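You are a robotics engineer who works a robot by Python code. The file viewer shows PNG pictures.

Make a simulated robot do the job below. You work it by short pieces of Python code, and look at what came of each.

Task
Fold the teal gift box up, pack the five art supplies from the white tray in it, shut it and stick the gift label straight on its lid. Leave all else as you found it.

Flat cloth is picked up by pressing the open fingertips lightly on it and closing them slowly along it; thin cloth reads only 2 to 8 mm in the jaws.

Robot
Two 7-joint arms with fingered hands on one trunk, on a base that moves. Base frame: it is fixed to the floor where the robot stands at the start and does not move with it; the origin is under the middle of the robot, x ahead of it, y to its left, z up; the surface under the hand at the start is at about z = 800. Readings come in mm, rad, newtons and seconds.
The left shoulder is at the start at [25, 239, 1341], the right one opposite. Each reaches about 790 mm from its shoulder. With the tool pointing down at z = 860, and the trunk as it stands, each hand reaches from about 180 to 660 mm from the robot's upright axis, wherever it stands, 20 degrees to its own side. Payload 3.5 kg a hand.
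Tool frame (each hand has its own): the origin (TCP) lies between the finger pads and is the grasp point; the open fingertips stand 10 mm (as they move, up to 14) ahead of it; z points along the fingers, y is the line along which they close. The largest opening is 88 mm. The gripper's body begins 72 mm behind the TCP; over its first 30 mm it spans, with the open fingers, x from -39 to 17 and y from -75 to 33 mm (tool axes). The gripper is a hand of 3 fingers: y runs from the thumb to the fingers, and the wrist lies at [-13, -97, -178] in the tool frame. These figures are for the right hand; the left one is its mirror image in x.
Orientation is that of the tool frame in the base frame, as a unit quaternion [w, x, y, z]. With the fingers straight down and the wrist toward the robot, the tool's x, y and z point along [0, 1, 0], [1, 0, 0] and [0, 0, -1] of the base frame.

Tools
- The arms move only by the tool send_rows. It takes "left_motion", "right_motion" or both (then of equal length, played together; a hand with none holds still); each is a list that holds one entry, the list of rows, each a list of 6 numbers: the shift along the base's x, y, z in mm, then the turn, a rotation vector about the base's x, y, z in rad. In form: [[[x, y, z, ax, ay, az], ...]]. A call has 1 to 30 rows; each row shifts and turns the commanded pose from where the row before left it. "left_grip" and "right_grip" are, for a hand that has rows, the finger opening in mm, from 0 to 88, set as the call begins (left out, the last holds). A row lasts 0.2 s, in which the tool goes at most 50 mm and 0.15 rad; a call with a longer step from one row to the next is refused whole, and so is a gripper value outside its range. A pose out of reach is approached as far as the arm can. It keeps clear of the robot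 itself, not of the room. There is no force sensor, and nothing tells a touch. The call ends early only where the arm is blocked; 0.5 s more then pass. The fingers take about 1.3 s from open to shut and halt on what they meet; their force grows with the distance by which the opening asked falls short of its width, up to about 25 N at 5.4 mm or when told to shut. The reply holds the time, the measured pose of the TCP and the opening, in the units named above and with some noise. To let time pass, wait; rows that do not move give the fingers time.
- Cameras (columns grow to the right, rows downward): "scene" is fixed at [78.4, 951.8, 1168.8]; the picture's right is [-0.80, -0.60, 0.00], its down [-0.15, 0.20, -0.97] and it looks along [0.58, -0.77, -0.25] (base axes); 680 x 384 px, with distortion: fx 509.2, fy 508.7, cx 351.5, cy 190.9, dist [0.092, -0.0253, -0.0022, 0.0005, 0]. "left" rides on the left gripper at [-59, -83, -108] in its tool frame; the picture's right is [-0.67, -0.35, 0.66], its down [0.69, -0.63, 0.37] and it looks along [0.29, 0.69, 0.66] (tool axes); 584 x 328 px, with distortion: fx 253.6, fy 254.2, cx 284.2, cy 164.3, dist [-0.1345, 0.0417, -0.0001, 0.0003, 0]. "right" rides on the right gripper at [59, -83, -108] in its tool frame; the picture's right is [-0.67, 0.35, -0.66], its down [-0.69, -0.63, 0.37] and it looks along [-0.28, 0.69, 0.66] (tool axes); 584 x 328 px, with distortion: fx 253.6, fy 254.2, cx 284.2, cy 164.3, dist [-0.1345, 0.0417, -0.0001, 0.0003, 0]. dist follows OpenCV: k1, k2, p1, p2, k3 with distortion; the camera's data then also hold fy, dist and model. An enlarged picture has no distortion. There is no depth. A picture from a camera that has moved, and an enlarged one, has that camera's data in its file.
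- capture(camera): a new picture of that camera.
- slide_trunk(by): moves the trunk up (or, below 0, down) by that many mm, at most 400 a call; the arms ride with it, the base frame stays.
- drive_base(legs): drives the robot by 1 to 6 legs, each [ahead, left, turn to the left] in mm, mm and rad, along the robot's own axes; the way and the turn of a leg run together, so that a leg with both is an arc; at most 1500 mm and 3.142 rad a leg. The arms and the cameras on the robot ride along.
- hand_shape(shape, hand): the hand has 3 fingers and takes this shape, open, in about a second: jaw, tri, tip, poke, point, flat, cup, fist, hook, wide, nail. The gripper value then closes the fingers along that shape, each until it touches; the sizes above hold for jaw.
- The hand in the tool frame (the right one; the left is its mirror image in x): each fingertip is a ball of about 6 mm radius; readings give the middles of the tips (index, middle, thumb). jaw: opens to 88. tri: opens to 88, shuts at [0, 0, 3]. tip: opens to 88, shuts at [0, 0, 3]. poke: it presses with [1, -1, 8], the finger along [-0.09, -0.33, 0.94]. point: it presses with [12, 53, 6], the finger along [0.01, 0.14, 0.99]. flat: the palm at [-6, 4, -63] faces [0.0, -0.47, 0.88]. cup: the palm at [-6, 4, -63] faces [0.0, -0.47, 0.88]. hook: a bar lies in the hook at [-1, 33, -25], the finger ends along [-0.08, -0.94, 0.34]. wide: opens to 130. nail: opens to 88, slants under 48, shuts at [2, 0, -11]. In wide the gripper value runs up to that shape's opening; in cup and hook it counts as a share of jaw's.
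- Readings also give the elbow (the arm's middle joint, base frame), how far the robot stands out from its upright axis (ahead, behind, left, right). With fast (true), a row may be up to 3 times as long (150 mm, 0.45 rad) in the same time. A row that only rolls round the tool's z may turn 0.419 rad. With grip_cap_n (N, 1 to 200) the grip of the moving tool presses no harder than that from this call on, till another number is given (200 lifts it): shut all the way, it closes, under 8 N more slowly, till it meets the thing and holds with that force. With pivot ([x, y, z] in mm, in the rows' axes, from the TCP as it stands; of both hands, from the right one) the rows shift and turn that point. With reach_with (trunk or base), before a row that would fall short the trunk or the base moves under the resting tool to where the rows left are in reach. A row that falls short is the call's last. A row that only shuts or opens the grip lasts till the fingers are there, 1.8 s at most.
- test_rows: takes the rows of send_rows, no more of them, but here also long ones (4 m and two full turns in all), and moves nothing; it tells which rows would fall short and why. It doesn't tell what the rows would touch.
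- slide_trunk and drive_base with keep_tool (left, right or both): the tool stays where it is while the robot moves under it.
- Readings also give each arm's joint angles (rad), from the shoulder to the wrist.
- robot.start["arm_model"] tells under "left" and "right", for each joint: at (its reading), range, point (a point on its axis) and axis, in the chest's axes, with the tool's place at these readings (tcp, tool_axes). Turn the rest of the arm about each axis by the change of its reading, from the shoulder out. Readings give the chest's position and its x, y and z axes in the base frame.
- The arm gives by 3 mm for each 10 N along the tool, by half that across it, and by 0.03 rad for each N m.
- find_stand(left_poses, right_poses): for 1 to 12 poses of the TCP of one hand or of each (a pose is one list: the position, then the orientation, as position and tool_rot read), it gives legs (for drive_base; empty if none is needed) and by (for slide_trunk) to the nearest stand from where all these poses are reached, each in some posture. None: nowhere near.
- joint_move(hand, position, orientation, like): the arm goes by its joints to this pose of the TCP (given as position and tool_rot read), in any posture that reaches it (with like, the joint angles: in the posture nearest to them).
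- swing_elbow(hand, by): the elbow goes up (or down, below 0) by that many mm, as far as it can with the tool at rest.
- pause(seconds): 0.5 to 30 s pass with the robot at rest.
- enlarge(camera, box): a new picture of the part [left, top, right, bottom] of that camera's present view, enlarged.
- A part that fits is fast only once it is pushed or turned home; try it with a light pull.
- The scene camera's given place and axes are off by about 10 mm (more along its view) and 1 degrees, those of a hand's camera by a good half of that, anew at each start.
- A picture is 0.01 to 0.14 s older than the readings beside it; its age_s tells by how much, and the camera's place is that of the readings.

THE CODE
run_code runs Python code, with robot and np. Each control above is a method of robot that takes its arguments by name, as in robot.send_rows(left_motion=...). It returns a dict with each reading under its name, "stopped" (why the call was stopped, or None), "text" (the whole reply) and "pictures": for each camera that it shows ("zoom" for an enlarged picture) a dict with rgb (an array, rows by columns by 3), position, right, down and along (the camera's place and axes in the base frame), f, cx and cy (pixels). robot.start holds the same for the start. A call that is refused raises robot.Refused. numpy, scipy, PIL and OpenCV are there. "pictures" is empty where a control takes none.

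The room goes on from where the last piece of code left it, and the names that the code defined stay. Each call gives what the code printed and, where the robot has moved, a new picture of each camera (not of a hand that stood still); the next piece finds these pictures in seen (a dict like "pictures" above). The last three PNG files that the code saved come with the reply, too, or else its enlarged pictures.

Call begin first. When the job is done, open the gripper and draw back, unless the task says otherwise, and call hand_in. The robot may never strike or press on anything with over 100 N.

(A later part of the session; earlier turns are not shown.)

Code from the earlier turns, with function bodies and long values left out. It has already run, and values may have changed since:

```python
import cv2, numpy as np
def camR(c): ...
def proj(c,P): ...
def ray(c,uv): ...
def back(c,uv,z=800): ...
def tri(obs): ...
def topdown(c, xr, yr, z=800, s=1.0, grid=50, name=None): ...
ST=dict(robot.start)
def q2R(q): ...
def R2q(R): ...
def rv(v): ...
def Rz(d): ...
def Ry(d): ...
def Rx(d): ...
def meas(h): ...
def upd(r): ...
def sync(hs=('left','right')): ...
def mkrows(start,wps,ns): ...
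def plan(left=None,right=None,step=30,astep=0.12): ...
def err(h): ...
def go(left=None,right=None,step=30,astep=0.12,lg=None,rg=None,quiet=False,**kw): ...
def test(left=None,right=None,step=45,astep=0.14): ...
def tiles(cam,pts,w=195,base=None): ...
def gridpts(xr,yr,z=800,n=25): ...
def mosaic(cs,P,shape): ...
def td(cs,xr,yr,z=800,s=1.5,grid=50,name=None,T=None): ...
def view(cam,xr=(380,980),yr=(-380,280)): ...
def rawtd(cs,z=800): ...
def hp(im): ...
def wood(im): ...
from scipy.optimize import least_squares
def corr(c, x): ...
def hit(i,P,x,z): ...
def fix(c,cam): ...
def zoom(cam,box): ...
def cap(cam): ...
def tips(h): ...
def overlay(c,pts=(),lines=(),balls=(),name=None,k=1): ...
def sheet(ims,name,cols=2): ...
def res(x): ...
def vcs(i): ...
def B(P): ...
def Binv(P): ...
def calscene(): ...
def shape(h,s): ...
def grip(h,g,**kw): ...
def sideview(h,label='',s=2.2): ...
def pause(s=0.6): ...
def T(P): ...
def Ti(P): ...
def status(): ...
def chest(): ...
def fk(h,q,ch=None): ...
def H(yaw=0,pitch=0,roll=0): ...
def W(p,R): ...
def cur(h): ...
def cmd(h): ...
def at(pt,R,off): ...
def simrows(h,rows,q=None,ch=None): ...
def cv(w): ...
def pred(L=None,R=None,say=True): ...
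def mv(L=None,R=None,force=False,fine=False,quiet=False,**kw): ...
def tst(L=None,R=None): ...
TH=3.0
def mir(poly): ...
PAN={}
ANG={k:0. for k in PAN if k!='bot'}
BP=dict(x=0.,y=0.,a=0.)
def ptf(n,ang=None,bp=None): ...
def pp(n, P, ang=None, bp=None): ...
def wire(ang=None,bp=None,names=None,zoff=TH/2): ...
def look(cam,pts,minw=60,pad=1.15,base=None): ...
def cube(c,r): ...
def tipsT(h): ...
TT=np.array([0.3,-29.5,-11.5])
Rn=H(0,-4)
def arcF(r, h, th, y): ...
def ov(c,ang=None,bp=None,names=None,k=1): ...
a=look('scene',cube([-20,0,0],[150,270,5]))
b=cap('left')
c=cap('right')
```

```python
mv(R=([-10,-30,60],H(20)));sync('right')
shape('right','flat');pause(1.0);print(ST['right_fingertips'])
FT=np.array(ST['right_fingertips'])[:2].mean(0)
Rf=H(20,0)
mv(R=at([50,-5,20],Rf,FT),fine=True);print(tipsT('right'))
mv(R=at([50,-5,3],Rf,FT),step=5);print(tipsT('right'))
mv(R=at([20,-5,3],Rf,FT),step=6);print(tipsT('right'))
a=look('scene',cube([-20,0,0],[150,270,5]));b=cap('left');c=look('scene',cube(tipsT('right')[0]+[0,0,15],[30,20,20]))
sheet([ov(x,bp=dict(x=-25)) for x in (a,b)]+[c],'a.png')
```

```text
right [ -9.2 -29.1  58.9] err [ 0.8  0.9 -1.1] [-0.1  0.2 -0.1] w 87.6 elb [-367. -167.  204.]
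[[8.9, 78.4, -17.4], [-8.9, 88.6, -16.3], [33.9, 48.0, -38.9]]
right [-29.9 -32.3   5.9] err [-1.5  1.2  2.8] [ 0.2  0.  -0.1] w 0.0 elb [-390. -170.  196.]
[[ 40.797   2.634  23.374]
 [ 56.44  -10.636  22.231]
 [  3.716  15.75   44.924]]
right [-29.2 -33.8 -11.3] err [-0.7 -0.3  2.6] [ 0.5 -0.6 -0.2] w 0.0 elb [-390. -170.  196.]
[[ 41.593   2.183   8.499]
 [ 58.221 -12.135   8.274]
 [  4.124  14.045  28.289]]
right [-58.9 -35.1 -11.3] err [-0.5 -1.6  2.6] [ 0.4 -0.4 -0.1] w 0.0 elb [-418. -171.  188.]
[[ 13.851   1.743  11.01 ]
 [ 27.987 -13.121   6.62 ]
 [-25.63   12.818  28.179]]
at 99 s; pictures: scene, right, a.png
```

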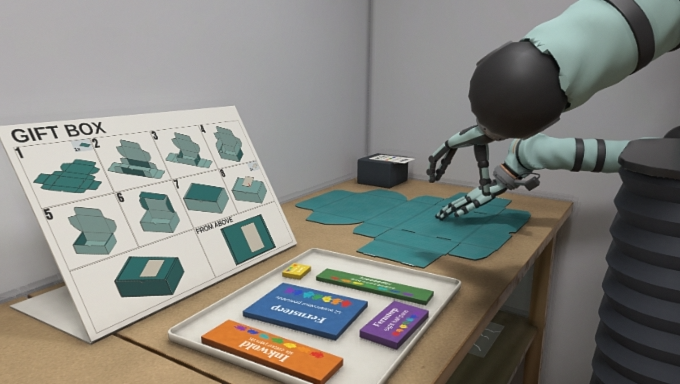

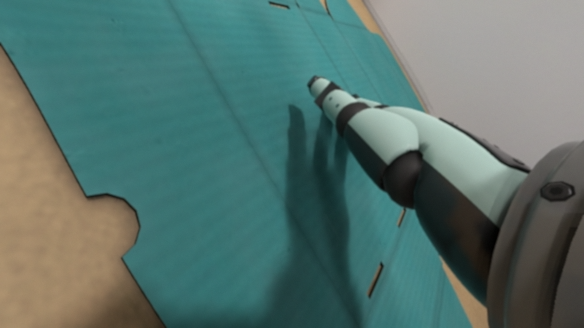

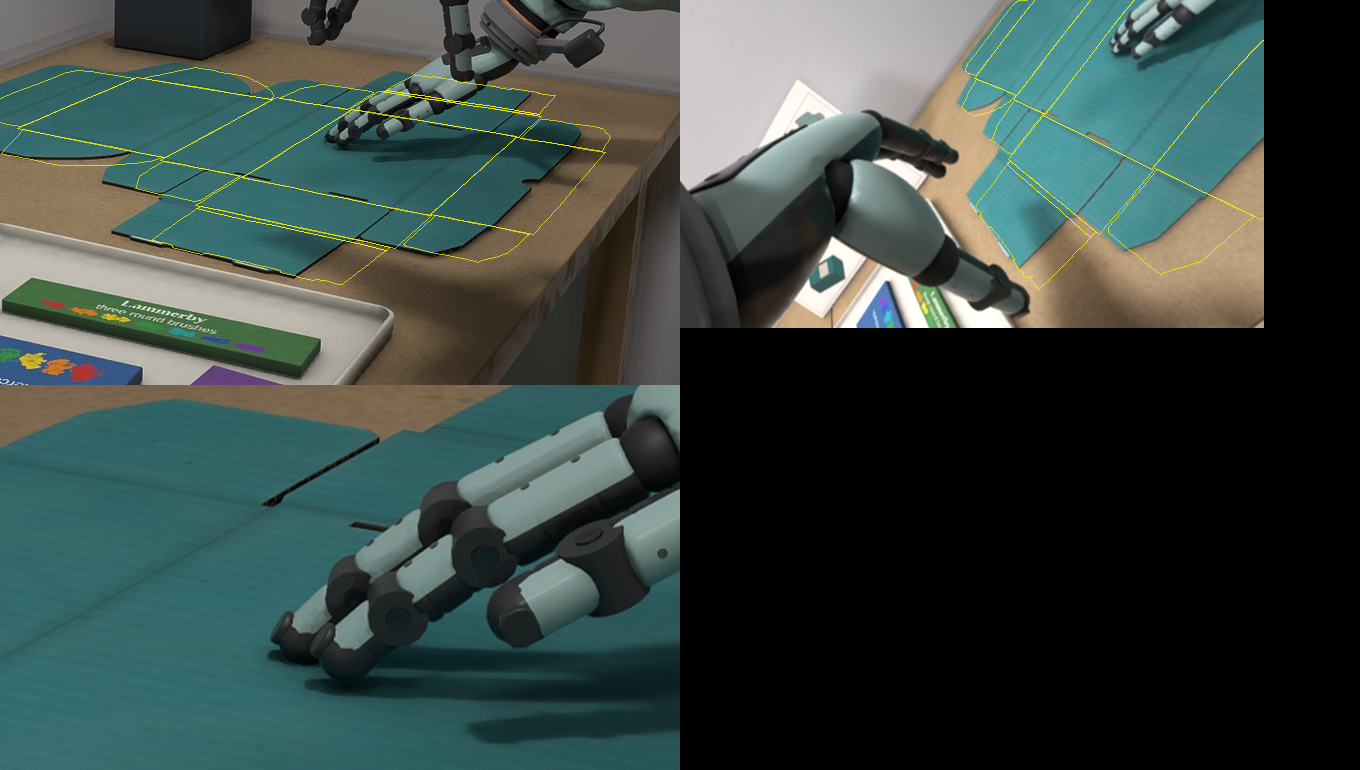

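```python
mv(R=[at([20,-5,20],Rf,FT),at([60,-5,20],Rf,FT),at([60,-5,-4],Rf,FT)],step=10);print(tipsT('right'),ST['right_fingertips'])
mv(R=at([30,-5,-4],Rf,FT),step=6);print(tipsT('right'),ST['right_fingertips'])
a=look('scene',cube([-20,0,0],[150,270,5]));b=cap('left');c=look('scene',cube(tipsT('right')[0]+[0,0,15],[30,20,20]))
sheet([ov(x,bp=dict(x=-25)) for x in (a,b)]+[c],'a.png')
```

```text
right [-18.5 -33.1 -17.4] err [-0.1  0.5  3.5] [ 0.6 -1.  -0.2] w 0.0 elb [-382. -169.  195.]
[[54.78   3.973  6.293]
 [72.499 -9.847  6.518]
 [14.419 14.733 22.517]] [[10.1, 82.0, -22.0], [-8.9, 94.0, -22.0], [33.9, 48.0, -38.9]]
right [-45.8 -32.5 -16. ] err [2.6 1.  4.9] [ 0.8 -1.7 -0.2] w 0.0 elb [-408. -174.  191.]
[[ 24.827   4.245   5.735]
 [ 42.113 -10.581   4.415]
 [-13.364  15.173  24.466]] [[10.7, 79.6, -19.1], [-9.1, 90.8, -17.4], [33.9, 48.0, -38.9]]
at 103 s; pictures: scene, right, a.png
```

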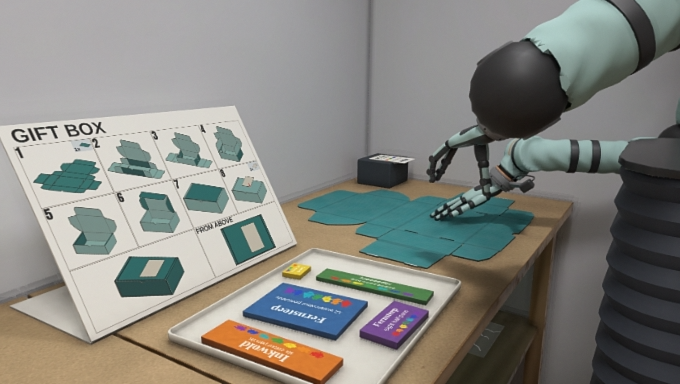

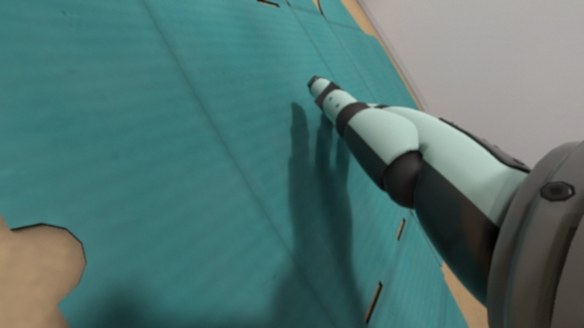

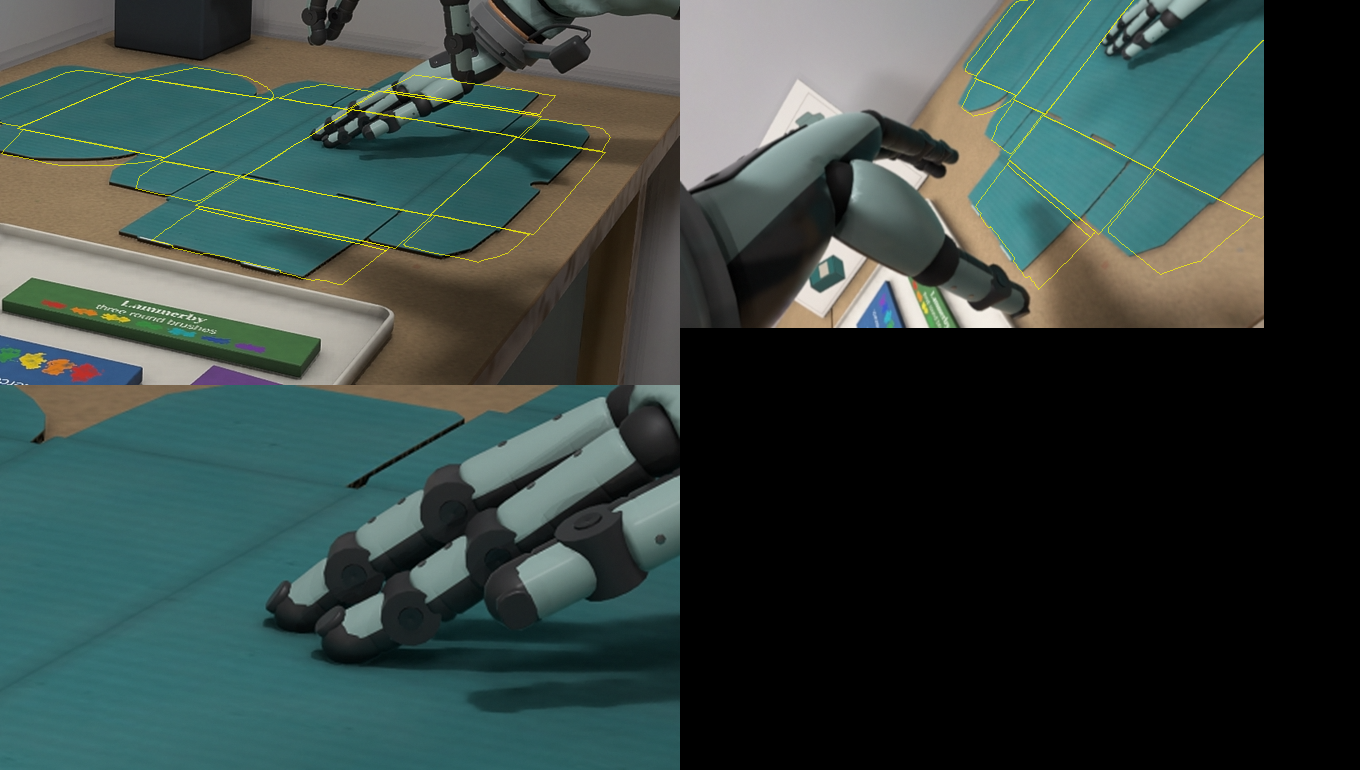

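```python
from scipy.spatial import cKDTree
def tealmask(c):
    f=c['rgb'].astype(np.float32);f=cv2.GaussianBlur(f,(0,0),0.8)
    return (f[...,1]>1.42*f[...,0])&(f[...,2]>1.35*f[...,0])&(f[...,1]>40)&(f[...,2]<1.3*f[...,1])
def bpts(c,n=500):
    m=tealmask(c).astype(np.uint8);m=cv2.morphologyEx(m,cv2.MORPH_OPEN,np.ones((3,3),np.uint8))
    f=cv2.GaussianBlur(c['rgb'].astype(np.float32),(0,0),1)
    bg=((f[...,0]>=0.97*f[...,1])&(f[...,0]>62)).astype(np.uint8);bg=cv2.morphologyEx(bg,cv2.MORPH_OPEN,np.ones((3,3),np.uint8))
    e=(m-cv2.erode(m,np.ones((3,3),np.uint8)))&cv2.dilate(bg,np.ones((11,11),np.uint8))
    e[:3]=0;e[-3:]=0;e[:,:3]=0;e[:,-3:]=0
    v,u=np.nonzero(e);P=np.c_[u,v].astype(float)
    if len(P)>n: P=P[np.random.default_rng(0).choice(len(P),n,replace=False)]
    return P
def segs(c,ang,bp):
    A=[];Bq=[];cp=Ti(c['position'])
    for n in PAN:
        R,t=ptf(n,ang,bp);poly=np.array(PAN[n][3],float)
        side=np.sign((cp-(R@np.r_[poly[0],0]+t))@R[:,2])
        P=np.c_[poly,np.full(len(poly),side*TH/2)]@R.T+t;Q=np.roll(P,-1,0)
        for f0,f1 in((0,.25),(.25,.5),(.5,.75),(.75,1)): A.append(P+(Q-P)*f0);Bq.append(P+(Q-P)*f1)
    A=proj(c,T(np.concatenate(A)));Bq=proj(c,T(np.concatenate(Bq)));k=np.isfinite(A[:,0])&np.isfinite(Bq[:,0])
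    return A[k],Bq[k]
def segd(P,A,Bq):
    d=Bq-A;t=np.clip(((P[:,None]-A)*d).sum(2)/((d*d).sum(1)+1e-9),0,1)
    return np.linalg.norm(P[:,None]-(A+t[...,None]*d),axis=2).min(1)
def fit(cs,keys=('x','y','a'),clicks=(),init=None,apply=True,scales=(8,3,1.2),wc=3):
    cs=[(c,bpts(c,250)) for c in cs];cs=[(c,P) for c,P in cs if len(P)]
    st={**BP,**ANG,**(init or {})}
    def un(x):
        d={**st,**dict(zip(keys,x))};return {k:d[k] for k in ANG},{k:d[k] for k in d if k in('x','y','a','z')}
    def f(x):
        ang,bp=un(x);o=[]
        for c,P in cs:
            mm=np.linalg.norm(T([bp['x'],bp['y'],0])-c['position'])/c['f']
            o.append(segd(P,*segs(c,ang,bp))*mm)
        for c,n,P,uv in clicks:
            Q=T(pp(n,P,ang,bp));o.append(wc*(proj(c,Q)[0]-uv)*np.linalg.norm(Q-c['position'])/c['f'])
        return np.concatenate(o)
    x=np.array([st[k] for k in keys],float)
    for sc in scales: s_=least_squares(f,x,loss='cauchy' if cs else 'linear',f_scale=sc,diff_step=None,max_nfev=25);x=s_.x
    print('fit',dict(zip(keys,x.round(1).tolist())),'median',np.median(abs(s_.fun)).round(2))
    if apply:
        ang,bp=un(x);ANG.update(ang);BP.update(bp)
    return x
mv(R=([-20,-80,140],H(15)));sync('right')
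shape('right','nail');shape('left','nail')
upd(robot.send_rows(left_motion=[[[0.]*6]],right_motion=[[[0.]*6]],left_grip=45,right_grip=45))
cs=[look('scene',cube([0,0,0],[150,270,5])),cap('left'),cap('right')]
fit(cs);sheet([ov(c) for c in cs],'a.png')
print(ST['left_fingertips'],ST['right_fingertips'])
IN=np.array([0,28.7,-11.])
pred(L=at([85,215,8],H(0,5),IN),R=at([160,-155,8],H(0,5),IN));pred(R=at([85,-215,8],H(-10,5),IN))
```

```text
right [-18.9 -78.6 139.7] err [ 1.1  1.4 -0.3] [-0.2  0.1  0.1] w 0.0 elb [-365. -187.  209.]
fit {'x': -4.5, 'y': -0.3, 'a': -1.5} median 1.14
[[-0.8, 27.2, -10.1], [7.5, -3.0, -39.9], [-1.3, -29.8, -11.7]] [[-0.1, 28.2, -11.2], [-7.1, -2.6, -39.5], [0.5, -29.0, -11.4]]
pred left elbow end [-216.  409.  311.] min y 409.0 min z 311.0 q [ 0.93  0.36 -1.28  1.01  0.79 -1.    1.43] short 0.0 
pred right elbow end [-206. -144.  325.] min y -188.0 min z 211.0 q [ 0.92  0.27 -0.15  0.28  0.65 -0.7   0.11] short 1.8 
pred right elbow end [-311. -198.  237.] min y -198.0 min z 208.0 q [ 0.47  0.34 -0.04  1.05  0.54 -1.1   0.51] short 0.0
at 109 s; pictures: scene, right, left, a.png
```

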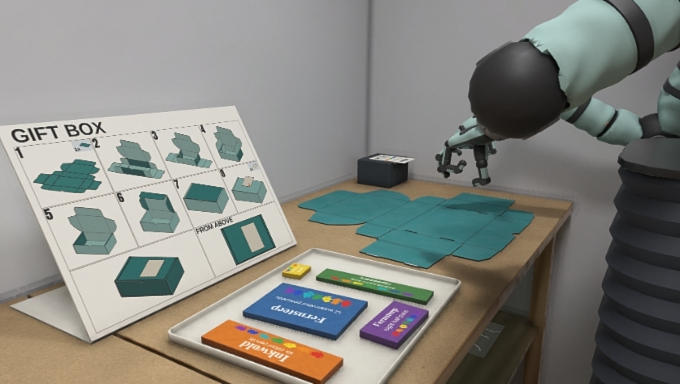

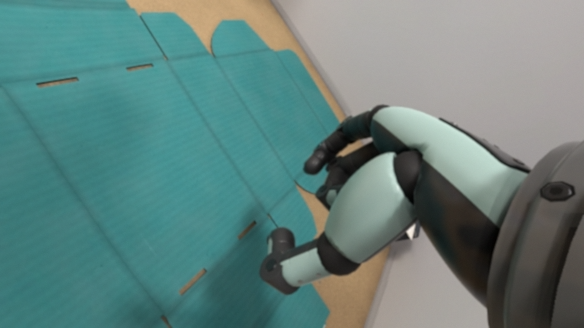

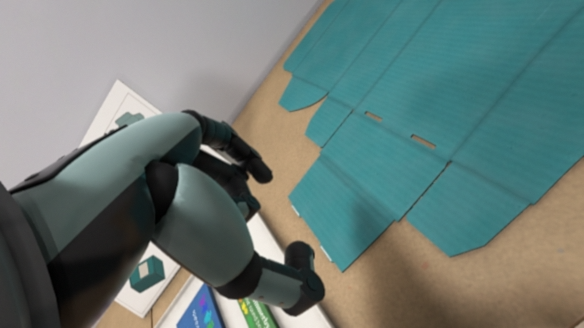

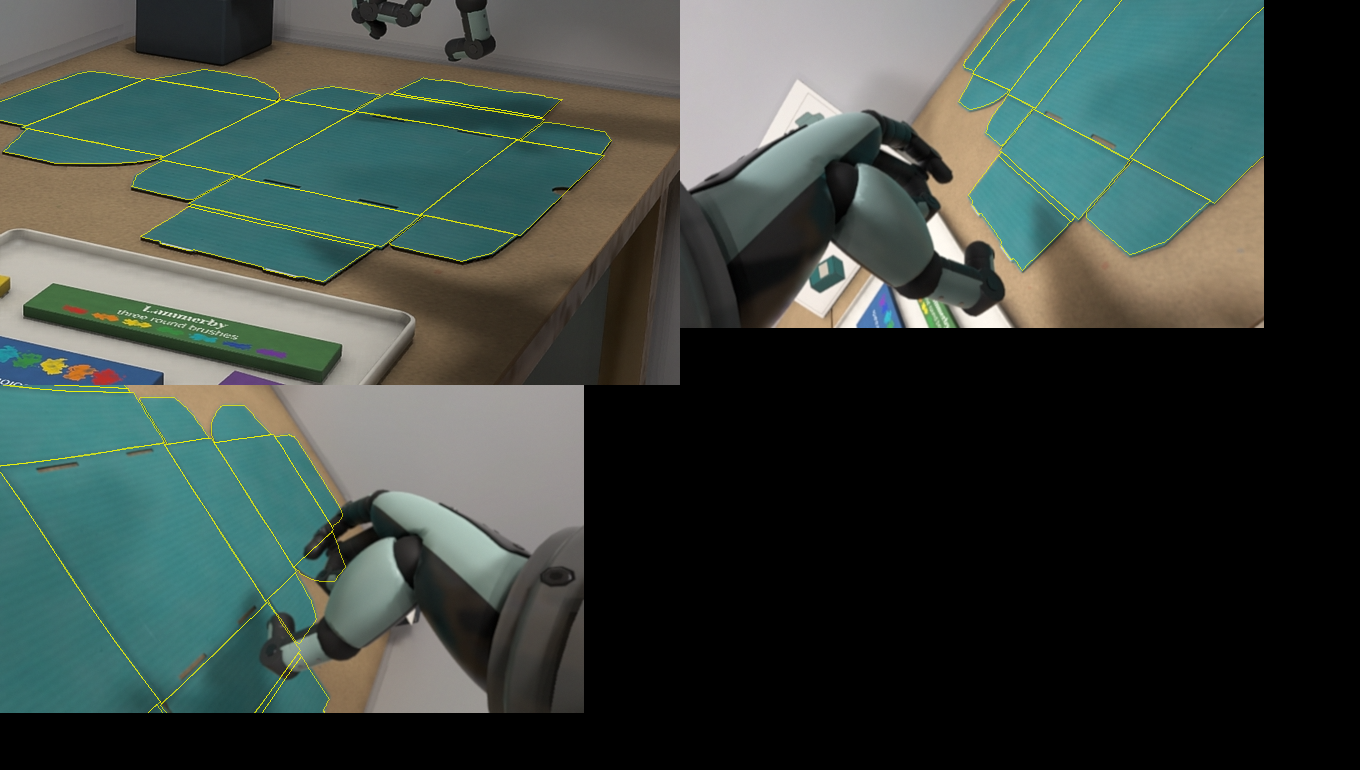

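```python
RnL=H(0,8);RnR=H(0,8)
sync()
mv(L=[at([85,218,70],RnL,IN),at([88,218,14],RnL,IN)],R=[at([85,-218,70],RnR,IN),at([78,-218,14],RnR,IN)],fine=True)
print(tipsT('left')[0],tipsT('right')[0])
mv(L=at([88,218,6],RnL,IN),R=at([78,-218,6],RnR,IN),step=3)
print(tipsT('left')[0],tipsT('right')[0])
mv(L=at([50,218,6],RnL,IN),R=at([50,-218,6],RnR,IN),step=4)
print(tipsT('left')[0],tipsT('right')[0])
cs=[look('scene',cube([-20,0,0],[150,270,5])),cap('left'),cap('right')]
fit(cs,init=dict(x=-28,a=0));sheet([ov(c) for c in cs]+[look('scene',cube(tipsT('left')[0],[25,5,10]),minw=40)],'a.png')
```

```text
left [ 57.8 217.5   7.6] err [-0.3 -0.5  0.5] [0.2 0.2 0.1] w 43.9 elb [-212.  404.  318.]
right [  47.4 -218.6    7.7] err [-0.7 -0.6  0.6] [ 0.2 -0.1 -0. ] w 44.4 elb [-306. -211.  240.]
[ 86.143 216.718  13.719] [  76.825 -218.741   14.934]
left [ 58.4 217.7  -0.1] err [ 0.4 -0.3  0.8] [0.2 0.1 0.1] w 44.3 elb [-212.  398.  316.]
right [  47.9 -217.5   -0.8] err [-0.2  0.5  0.1] [ 0.2 -0.1 -0. ] w 44.4 elb [-307. -206.  243.]
[ 86.761 216.945   6.06 ] [  77.334 -217.687    6.434]
left [ 21.  218.2  -0.4] err [0.9 0.2 0.5] [0.2 0.2 0.1] w 44.5 elb [-227.  431.  303.]
right [  20.  -217.8    0. ] err [-0.1  0.2  0.9] [ 0.2 -0.1 -0. ] w 45.0 elb [-339. -215.  229.]
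[ 50.132 218.342   6.414] [  49.463 -217.972    7.234]
fit {'x': -27.4, 'y': -1.6, 'a': 0.0} median 0.71
at 116 s; pictures: scene, right, left, a.png
```

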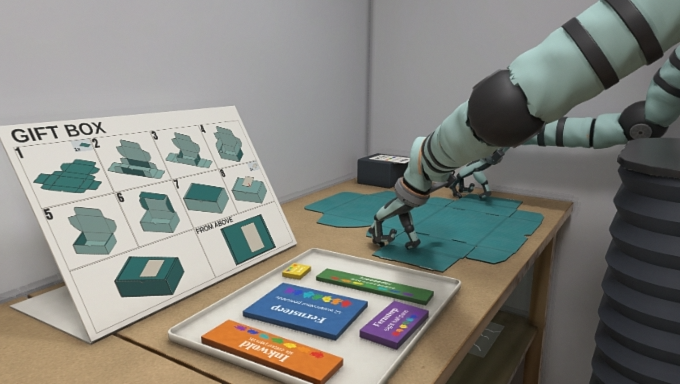

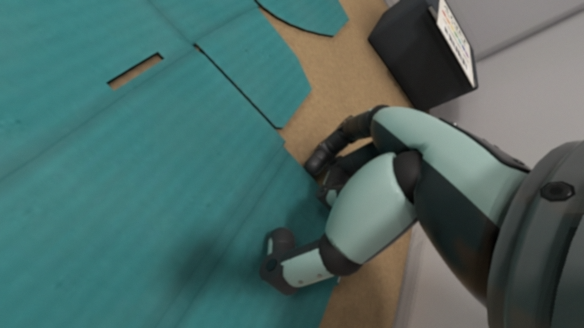

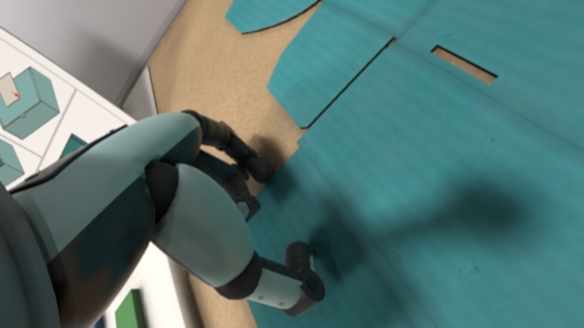

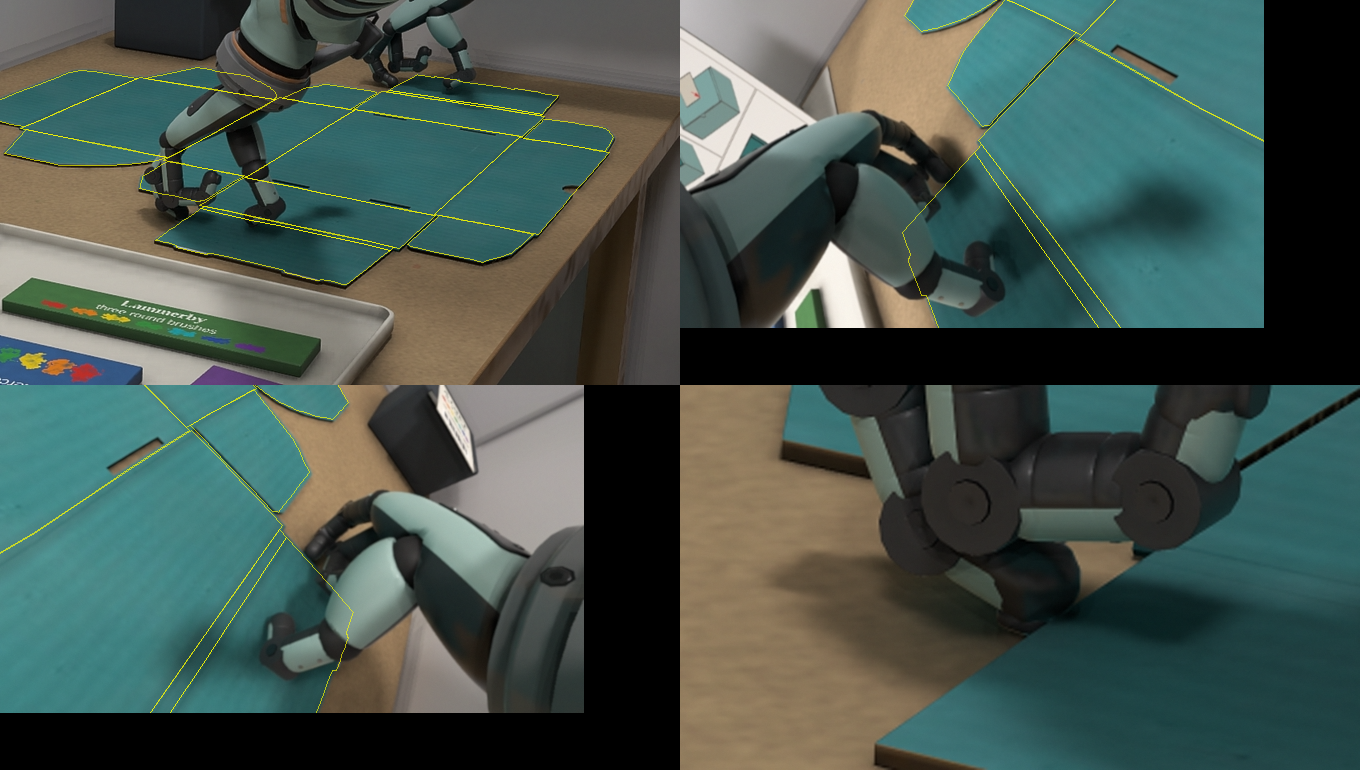

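```python
mv(L=at([-10,218,6],RnL,IN),R=at([-10,-218,6],RnR,IN),step=6)
r=upd(robot.drive_base(legs=[[-70,0,0]],keep_tool='both'));sync();status()
print(tipsT('left')[0],tipsT('right')[0])
mv(L=at([-73,218,6],RnL,IN),R=at([-73,-218,6],RnR,IN),step=6)
print(tipsT('left')[0],tipsT('right')[0])
mv(L=[at([-66,218,10],RnL,IN),at([-66,218,120],RnL,IN)],R=[at([-66,-218,10],RnR,IN),at([-66,-200,120],RnR,IN)],step=15)
cs=[look('scene',cube([-120,0,0],[180,270,5])),cap('left'),cap('right')]
fit(cs,init=dict(x=-150,a=0));sheet([ov(c) for c in cs],'a.png');status()
```

```text
left [-41.6 218.   -1.2] err [-1.6  0.  -0.3] [0.2 0.1 0.1] w 44.2 elb [-249.  464.  292.]
right [ -40.4 -216.5   -0.3] err [-0.4  1.5  0.6] [ 0.2 -0.1 -0. ] w 45.1 elb [-400. -223.  210.]
left tcpT [-41.5 218.3   0.2] elbowT [-296.  421.  305.] q [0.88, 0.396, -1.23, 1.115, 0.826, -1.112, 1.438] nail 45.6
right tcpT [ -41.8 -217.6   -1.1] elbowT [-397. -216.  235.] q [0.41, 0.38, -0.031, 1.129, 0.723, -1.182, 0.304] nail 45.1
baseT [-564.  128.] out [586.0, 245.0, 363.0, 410.0] rightmost -282 chest [-584.  127.  481.] [-356.0, 98.0]
[-11.905 218.446   7.595] [ -12.233 -218.214    5.977]
left [-102.9  217.1   -1.7] err [ 0.1 -0.9 -0.8] [0.2 0.1 0.1] w 45.2 elb [-321.  458.  284.]
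right [-102.4 -218.    -0.3] err [0.5 0.  0.6] [ 0.1 -0.  -0. ] w 45.1 elb [-461. -223.  212.]
[-73.241 217.238   5.695] [ -72.881 -218.587    6.777]
left [-95.9 217.7 112.7] err [ 0.1 -0.3 -0.4] [0.2 0.1 0.1] w 44.5 elb [-301.  487.  333.]
right [ -94.  -199.4  114.1] err [1.9 0.6 1. ] [ 0.  -0.1 -0. ] w 44.8 elb [-440. -227.  218.]
fit {'x': -150.5, 'y': -1.7, 'a': 0.2} median 1.02
left tcpT [-95.9 217.7 112.7] elbowT [-301.  487.  333.] q [0.885, 0.625, -1.131, 1.724, 1.031, -1.611, 1.735] nail 44.5
right tcpT [ -94.  -199.4  114.1] elbowT [-440. -227.  218.] q [0.262, 0.398, 0.054, 1.735, 0.911, -1.756, 0.63] nail 44.8
baseT [-564.  128.] out [533.0, 245.0, 424.0, 415.0] rightmost -287 chest [-582.  127.  481.] [-356.0, 98.0]
at 126 s; pictures: scene, right, left, a.png
```

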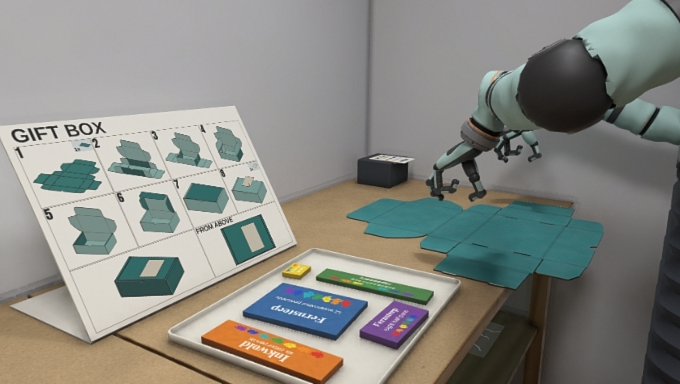

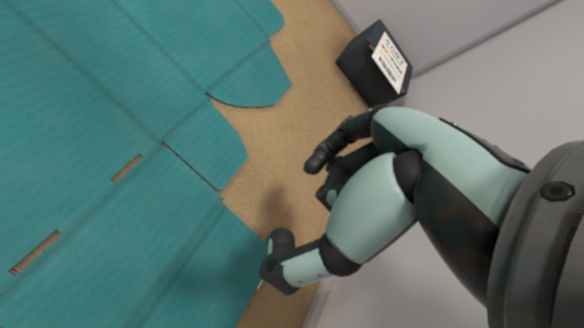

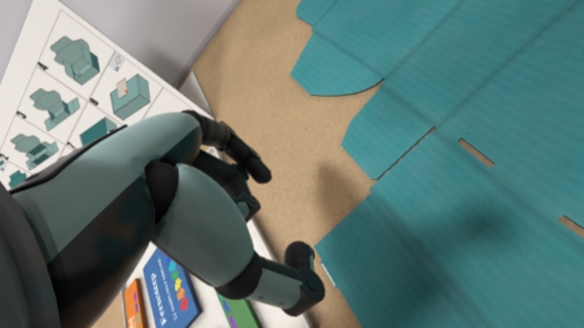

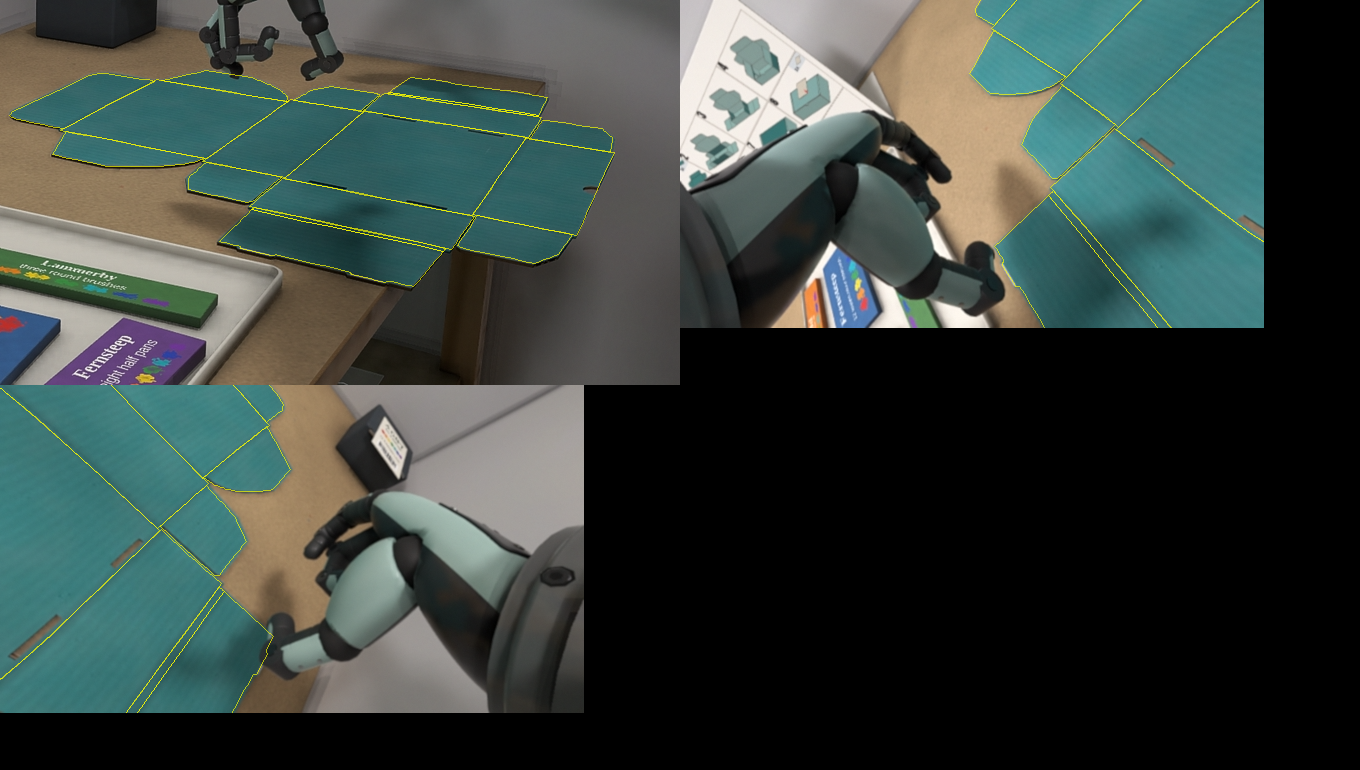

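```python
def chain(P,r,n): return [(np.array(P[i],float),np.array(P[i+1],float),r if np.isscalar(r) else r[i],n) for i in range(len(P)-1)]
def lerp(A,Bq,t): return (np.array(A,float)*(1-t)+np.array(Bq,float)*t)
def handcaps(h,shp,g=88):
    C=chain([(7,20,-68),(5,-45,-100)],14,'palm')+chain([(-12,20,-68),(-18,-45,-100)],14,'palm')+chain([(-13,-57,-125),(-13,-97,-178)],39,'cuff')+chain([(59,-86,-111),(62,-96,-121)],21,'cam')
    curl=[(-9,27,-68),(-9,26,-25),(-8,0,-27),(-8,-3,-40)]
    if shp in('jaw','tri','tip'):
        t=g/88;F=lerp([(27,-68),(26,-26),(13,-5),(6,3)],[(25,-68),(53,-35),(54,-10),(49,2)],t)
        I=[(x,*f) for x,f in zip((8,7,6,5),F)];Mi=[(x,*f) for x,f in zip((-12,-11,-10,-9),F)] if shp!='tip' else curl
        Th=[(0,*f) for f in lerp([(-22,-75),(-22,-41),(-14,-15),(-7,3)],[(-24,-75),(-36,-43),(-46,-16),(-50,1)],t)]
    elif shp=='wide':
        F=[(25,-68),(65,-49),(73,-26),(70,-11)];I=[(6,*f) for f in F];Mi=[(-10,*f) for f in F];Th=[(0,-24,-75),(0,-39,-45),(0,-56,-22),(0,-71,-13)]
    elif shp=='nail':
        t=min(g,48)/45;I=[(2,*f) for f in lerp([(25,-68),(31,-28),(16,-14),(5,-11)],[(25,-68),(46,-37),(39,-16),(28,-11)],t)];Mi=curl
        Th=[(0,*f) for f in lerp([(-22,-75),(-24,-42),(-20,-16),(-6,-12)],[(-24,-75),(-38,-43),(-47,-17),(-30,-11)],t)]
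    elif shp=='point':
        I=[(8,25,-68),(10,46,-35),(11,52,-14),(12,55,-1)];Mi=[(-9,27,-68),(-9,22,-26),(-8,-4,-29),(-8,-7,-44)];Th=[(5,-24,-75),(12,-10,-42),(15,15,-26),(16,29,-24)]
    elif shp=='poke':
        I=[(8,25,-68),(4,18,-28),(2,8,-8),(1,2,3)];Mi=curl;Th=[(5,-24,-75),(12,-5,-45),(15,15,-30),(17,29,-25)]
    elif shp=='flat':
        F=[(25,-68),(58,-42),(73,-25),(83,-16)];I=[(9,*f) for f in F];Mi=[(-10,*f) for f in F];Th=[(10,-24,-75),(25,5,-55),(30,28,-44),(34,47,-39)]
    C+=chain(I,(7,7,6),'index')+chain(Mi,(7,7,6),'middle')+chain(Th,(12,7,6),'thumb')
    S=[]
    for a,b,r,n in C:
        for t in np.linspace(0,1,max(2,int(np.linalg.norm(b-a)/5)+1)): S.append((lerp(a,b,t),r,n))
    P=np.array([s[0] for s in S]);
    if h=='left': P[:,0]*=-1
    return P,np.array([s[1] for s in S],float),np.array([s[2] for s in S])
def handW(h,pose,shp,g=88):
    P,r,n=handcaps(h,shp,g);return P@pose[1].T+pose[0],r,n
def pdist(P,n,ang=None,bp=None):
    R,t=ptf(n,ang,bp);Q=(P-t)@R;poly=np.array(PAN[n][3],float)
    d=segd(Q[:,:2],poly,np.roll(poly,-1,0));cnt=poly.astype(np.float32).reshape(-1,1,2)
    ins=np.array([cv2.pointPolygonTest(cnt,(float(a),float(b)),False)>0 for a,b in Q[:,:2]]);d[ins]=0
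    return np.hypot(d,np.maximum(abs(Q[:,2])-TH/2,0))
def clear(h,pose,shp,g=88,ang=None,bp=None,thr=6,other=None):
    P,r,n=handW(h,pose,shp,g);o=[]
    for k in PAN:
        d=pdist(P,k,ang,bp)-r
        for part in set(n[d<thr]): o.append(f"{part}-{k}:{d[n==part].min():.0f}")
    d=np.hypot(np.maximum(-202-P[:,0],0),np.maximum(P[:,2],0))-r
    if d.min()<thr: o.append(f"{n[d.argmin()]}-table:{d.min():.0f}")
    d=P[:,1]+345-r
    if d.min()<20: o.append(f"{n[d.argmin()]}-wall:{d.min():.0f}")
    if other is not None:
        P2,r2,n2=other;D=np.linalg.norm(P[:,None]-P2,axis=2)-r[:,None]-r2;i,j=np.unravel_index(D.argmin(),D.shape)
        if D.min()<30: o.append(f"{n[i]}~{n2[j]}:{D.min():.0f}")
    return ' '.join(sorted(o))
def bx(P): return np.array(P,float)@Rz(BP['a']).T+[BP['x'],BP['y'],0]
def Hb(yaw=0,pitch=0,roll=0): return H(yaw+BP['a'],pitch,roll)
holdL=(bx([35,45,8]),Hb(-60,-1))
def frontpose(th,y=-45,r=68): return at(pp('F',[-76-r,y,-7.5],{'F':th}),Hb(10,np.interp(th,[0,60,130],[-25,-20,0])),TT)
for th in(-5,0,30,60,90,120,140): print(th,frontpose(th)[0].round(),clear('right',frontpose(th),'nail',45,{'F':th},other=handW('left',holdL,'jaw')),'|',clear('left',holdL,'jaw',88,{'F':th}))
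r=upd(robot.drive_base(legs=[[-40,-10,0]]));sync();status()
pred(L=holdL);pred(R=[frontpose(t) for t in (0,30,60,90,130)])
```

```text
-5 [-262.  -42.  -10.] index-F:4 thumb-F:1 | index-bot:-2 middle-B:4 middle-bot:-2 thumb-bot:-3 thumb-table:0
0 [-263.  -42.   -4.] thumb-F:1 | index-bot:-2 middle-B:4 middle-bot:-2 thumb-bot:-3 thumb-table:0
30 [-258.  -42.   30.] thumb-F:1 | index-bot:-2 middle-B:4 middle-bot:-2 thumb-bot:-3 thumb-table:0
60 [-236.  -42.   56.] thumb-F:1 | index-bot:-2 middle-B:4 middle-bot:-2 thumb-bot:-3 thumb-table:0
90 [-203.  -42.   64.] thumb-F:0 | index-bot:-2 middle-B:4 middle-bot:-2 thumb-bot:-3 thumb-table:0
120 [-169.  -42.   54.] thumb-F:0 | index-bot:-2 middle-B:4 middle-bot:-2 thumb-bot:-3 thumb-table:0
140 [-150.  -42.   39.] index~index:20 thumb-F:-0 | index-bot:-2 middle-B:4 middle-bot:-2 thumb-bot:-3 thumb-table:0
left tcpT [-137.7  208.8  114.8] elbowT [-338.  476.  336.] q [0.881, 0.625, -1.129, 1.726, 1.026, -1.604, 1.733] nail 44.5
right tcpT [-136.2 -210.   113.9] elbowT [-483. -233.  222.] q [0.262, 0.398, 0.054, 1.733, 0.913, -1.756, 0.63] nail 44.8
baseT [-604.  116.] out [530.0, 246.0, 423.0, 415.0] rightmost -299 chest [-626.  116.  481.] [-356.0, 98.0]
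pred left elbow end [-321.  328.  323.] min y 328.0 min z 321.0 q [ 1.04  0.15 -1.45  0.85  1.42 -0.52 -0.01] short 0.0 
pred right elbow end [-533. -131.  184.] min y -230.0 min z 180.0 q [ 0.11  0.05 -0.18  1.75  0.43 -1.39  0.44] short 0.0
at 127 s; pictures: scene, right, left
```

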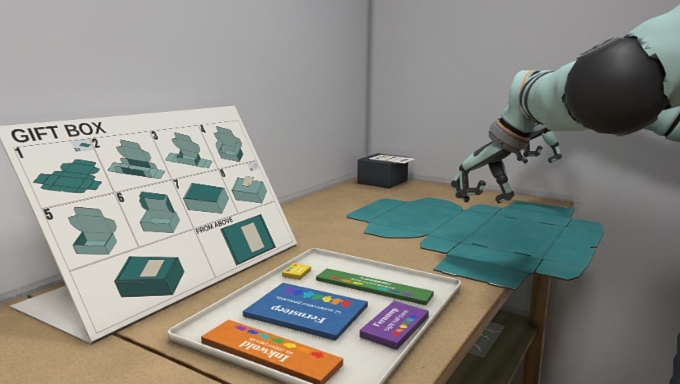

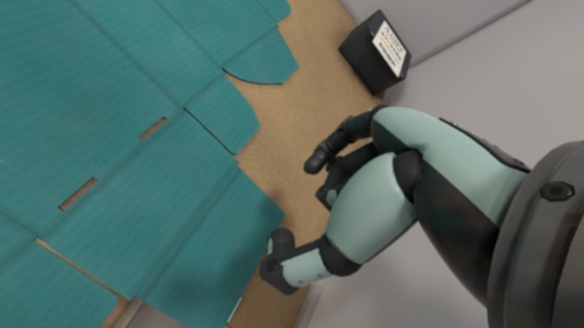

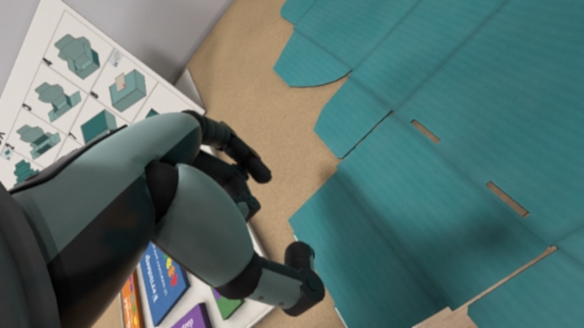

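```python
shape('left','jaw')
holdL=(bx([25,45,8]),Hb(-60,-1))
mv(L=(holdL[0]+[0,0,14],holdL[1]),R=[at([-316,-100,70],Hb(10,-25),TT),at([-316,-47,30],Hb(10,-25),TT)],fine=True)
mv(L=holdL,step=4)
mv(R=[at([-316,-47,-10],Hb(10,-25),TT),frontpose(-3)],step=8)
print(tipsT('right'))
a=look('scene',cube([-270,-45,20],[60,30,40]));b=cap('right')
sheet([ov(a),ov(b)],'a.png')
```

```text
left [-126.2   46.2   22.9] err [-0.5  2.8  0.9] [ 0.2  0.  -0.3] w 87.8 elb [-313.  352.  328.]
right [-285.3  -41.9   32.8] err [-0.4 -0.2  0.8] [ 0.1 -0.1 -0.1] w 44.8 elb [-720. -134.  209.]
left [-126.1   46.4   11.1] err [-0.4  3.   3.1] [-0.1 -0.1 -0.4] w 87.7 elb [-316.  344.  324.]
right [-264.8  -42.1   -7.3] err [-2.1 -0.1  0.2] [ 0.1 -0.1 -0.1] w 44.8 elb [-688. -134.  197.]
[[-244.09   -39.006   14.752]
 [-282.344  -52.474   27.355]
 [-295.5    -47.027   -9.273]]
at 135 s; pictures: scene, right, left, a.png
```

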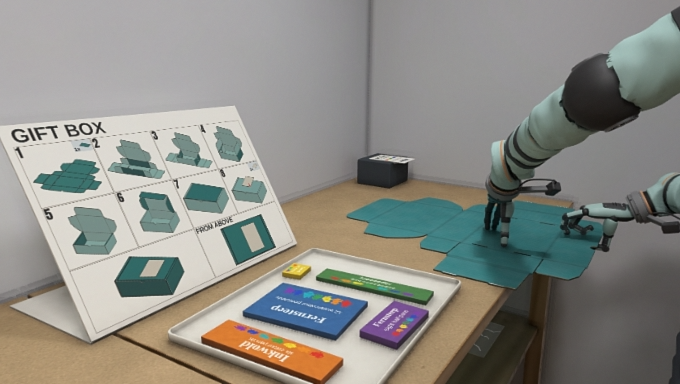

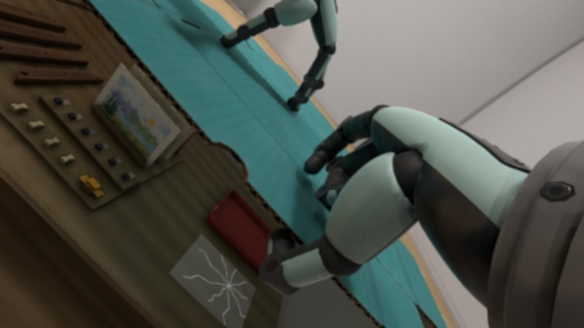

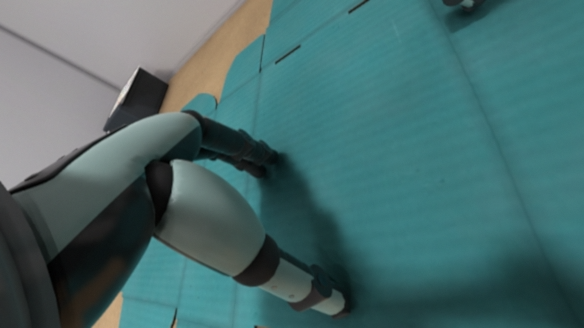

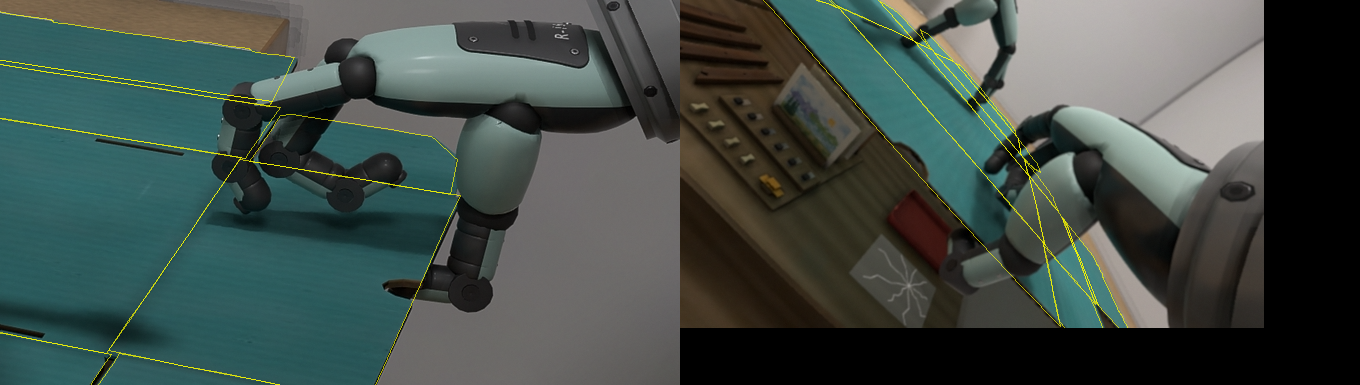

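```python
def snap(keys=None,init=None,reg=None,fitcams=('scene','left','right'),show=('scene','left','right'),extra=()):
    reg=reg if reg is not None else bx(cube([0,0,40],[150,200,45]))
    cs={'scene':look('scene',reg),'left':cap('left'),'right':cap('right')}
    if init: 
        for k,v in init.items(): (ANG if k in ANG else BP)[k]=v
    if keys: fit([cs[k] for k in fitcams],keys)
    sheet([ov(cs[k]) for k in show]+[cs['scene']]+list(extra),'a.png');return cs
mv(R=[frontpose(t,r=67) for t in range(0,46,5)],step=8)
cs=snap(('x','y','a','F'),dict(F=45))
```

```text
right [-250.1  -42.3   42.4] err [-2.2 -0.5 -1.1] [ 0.2 -0.2  0.2] w 44.6 elb [-681. -150.  194.]
fit {'x': -145.9, 'y': -13.1, 'a': 2.7, 'F': 43.1} median 1.02
at 138 s; pictures: scene, right, left, a.png
```

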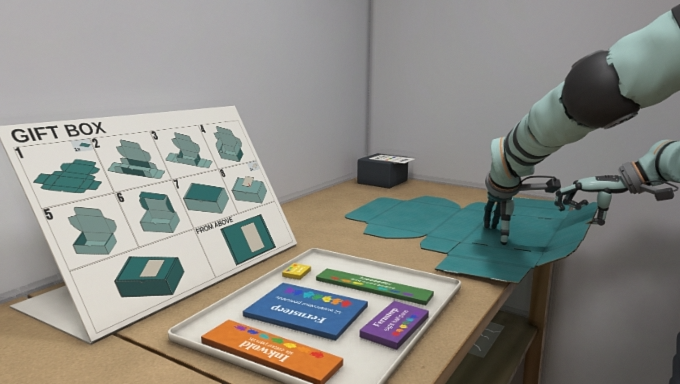

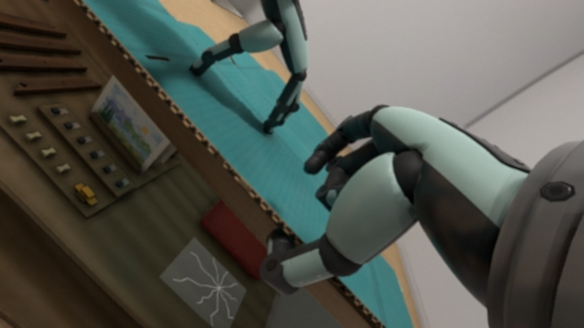

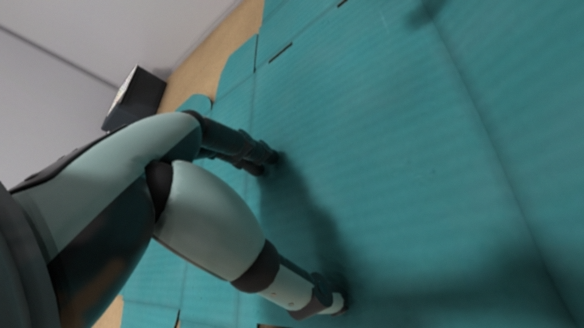

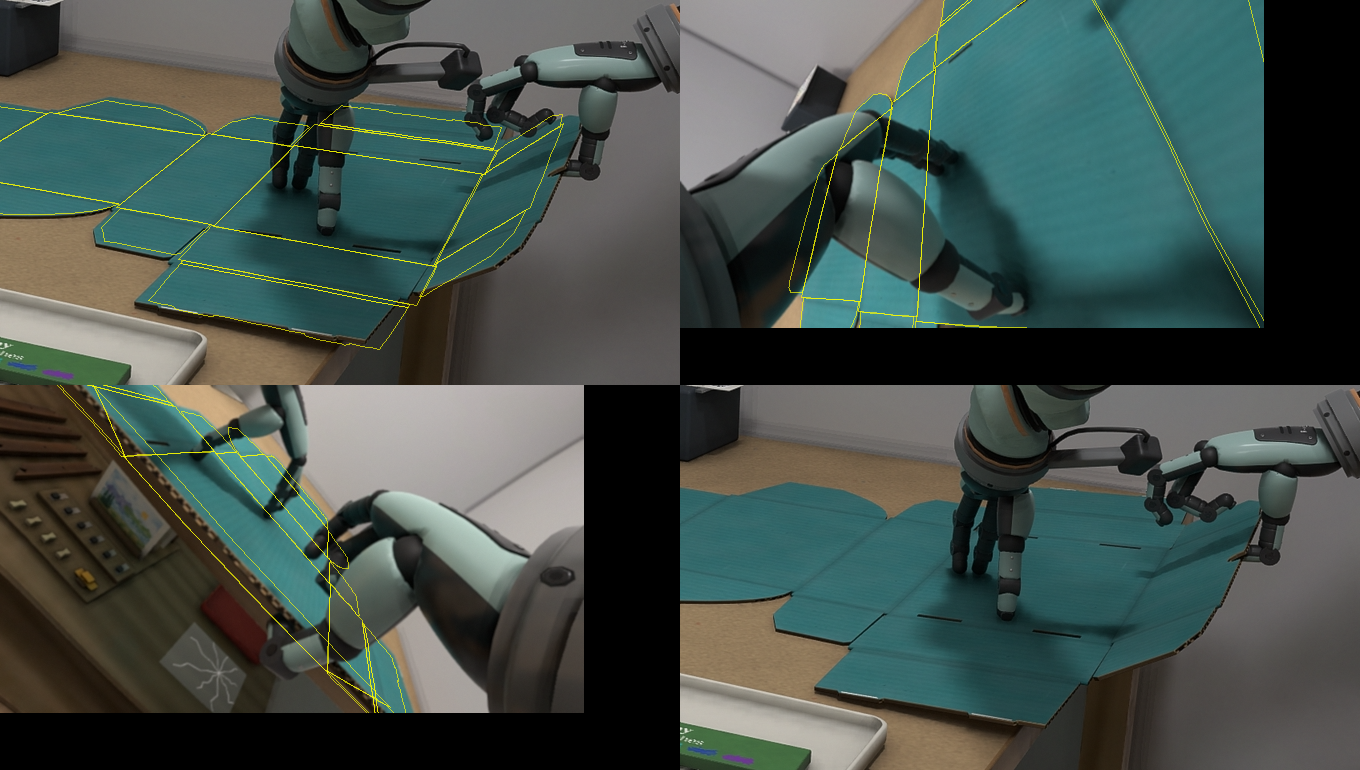

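```python
BP['p']=0.
def ptf(n,ang=None,bp=None):
    ang={**ANG,**(ang or {})};bp={**BP,**(bp or {})}
    par,hp_,ax,_=PAN[n]
    if par is None:
        p=bp.get('p',0);Rp=Ry(p);c_=np.array([76. if p>0 else -76.,0,0]);Ra=Rz(bp['a'])
        return Ra@Rp,np.array([bp['x'],bp['y'],TH/2+bp.get('z',0)])+Ra@(c_-Rp@c_)
    R,t=ptf(par,ang,bp);Ri=rv(np.array(ax)*np.radians(ang[n]));h_=np.array([*hp_,0.])
    return R@Ri,R@(h_-Ri@h_)+t
import inspect
def fit(cs,keys=('x','y','a'),clicks=(),init=None,apply=True,scales=(8,3,1.2),wc=3,auto=True):
    cs=[(c,bpts(c,250)) for c in cs] if auto else [];cs=[(c,P) for c,P in cs if len(P)]
    st={**BP,**ANG,**(init or {})}
    def un(x):
        d={**st,**dict(zip(keys,x))};return {k:d[k] for k in ANG},{k:d[k] for k in d if k in('x','y','a','z','p')}
    x0=np.array([st[k] for k in keys],float)
    def f(x):
        x=x-100;ang,bp=un(x);o=[]
        for c,P in cs:
            mm=np.linalg.norm(T([bp['x'],bp['y'],0])-c['position'])/c['f']
            o.append(segd(P,*segs(c,ang,bp))*mm)
        for c,n,P,uv in clicks:
            Q=T(pp(n,P,ang,bp));o.append(wc*(proj(c,Q)[0]-uv)*np.linalg.norm(Q-c['position'])/c['f'])
        o.append((x-x0)*0.02)
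        return np.concatenate(o)
    x=x0+100
    for sc in scales: s_=least_squares(f,x,loss='cauchy' if cs else 'linear',f_scale=sc,max_nfev=25);x=s_.x
    x=x-100
    print('fit',dict(zip(keys,x.round(1).tolist())),'median',np.median(abs(s_.fun)).round(2))
    if apply:
        ang,bp=un(x);ANG.update(ang);BP.update(bp)
    return x
BP0=dict(x=-150.5,y=-1.7,a=0.2,p=0)
fit([cs['scene'],cs['left']],('x','y','a','p','B','F','SL','SR'),init=dict(x=-148,y=-1.7,a=0.2,p=4,B=4,F=35))
sheet([ov(cs[k]) for k in cs],'a.png')
```

```text
fit {'x': -156.5, 'y': 14.2, 'a': 0.9, 'p': -2.7, 'B': -2.2, 'F': 46.4, 'SL': 1.5, 'SR': 2.9} median 0.83
at 138 s; pictures: a.png
```

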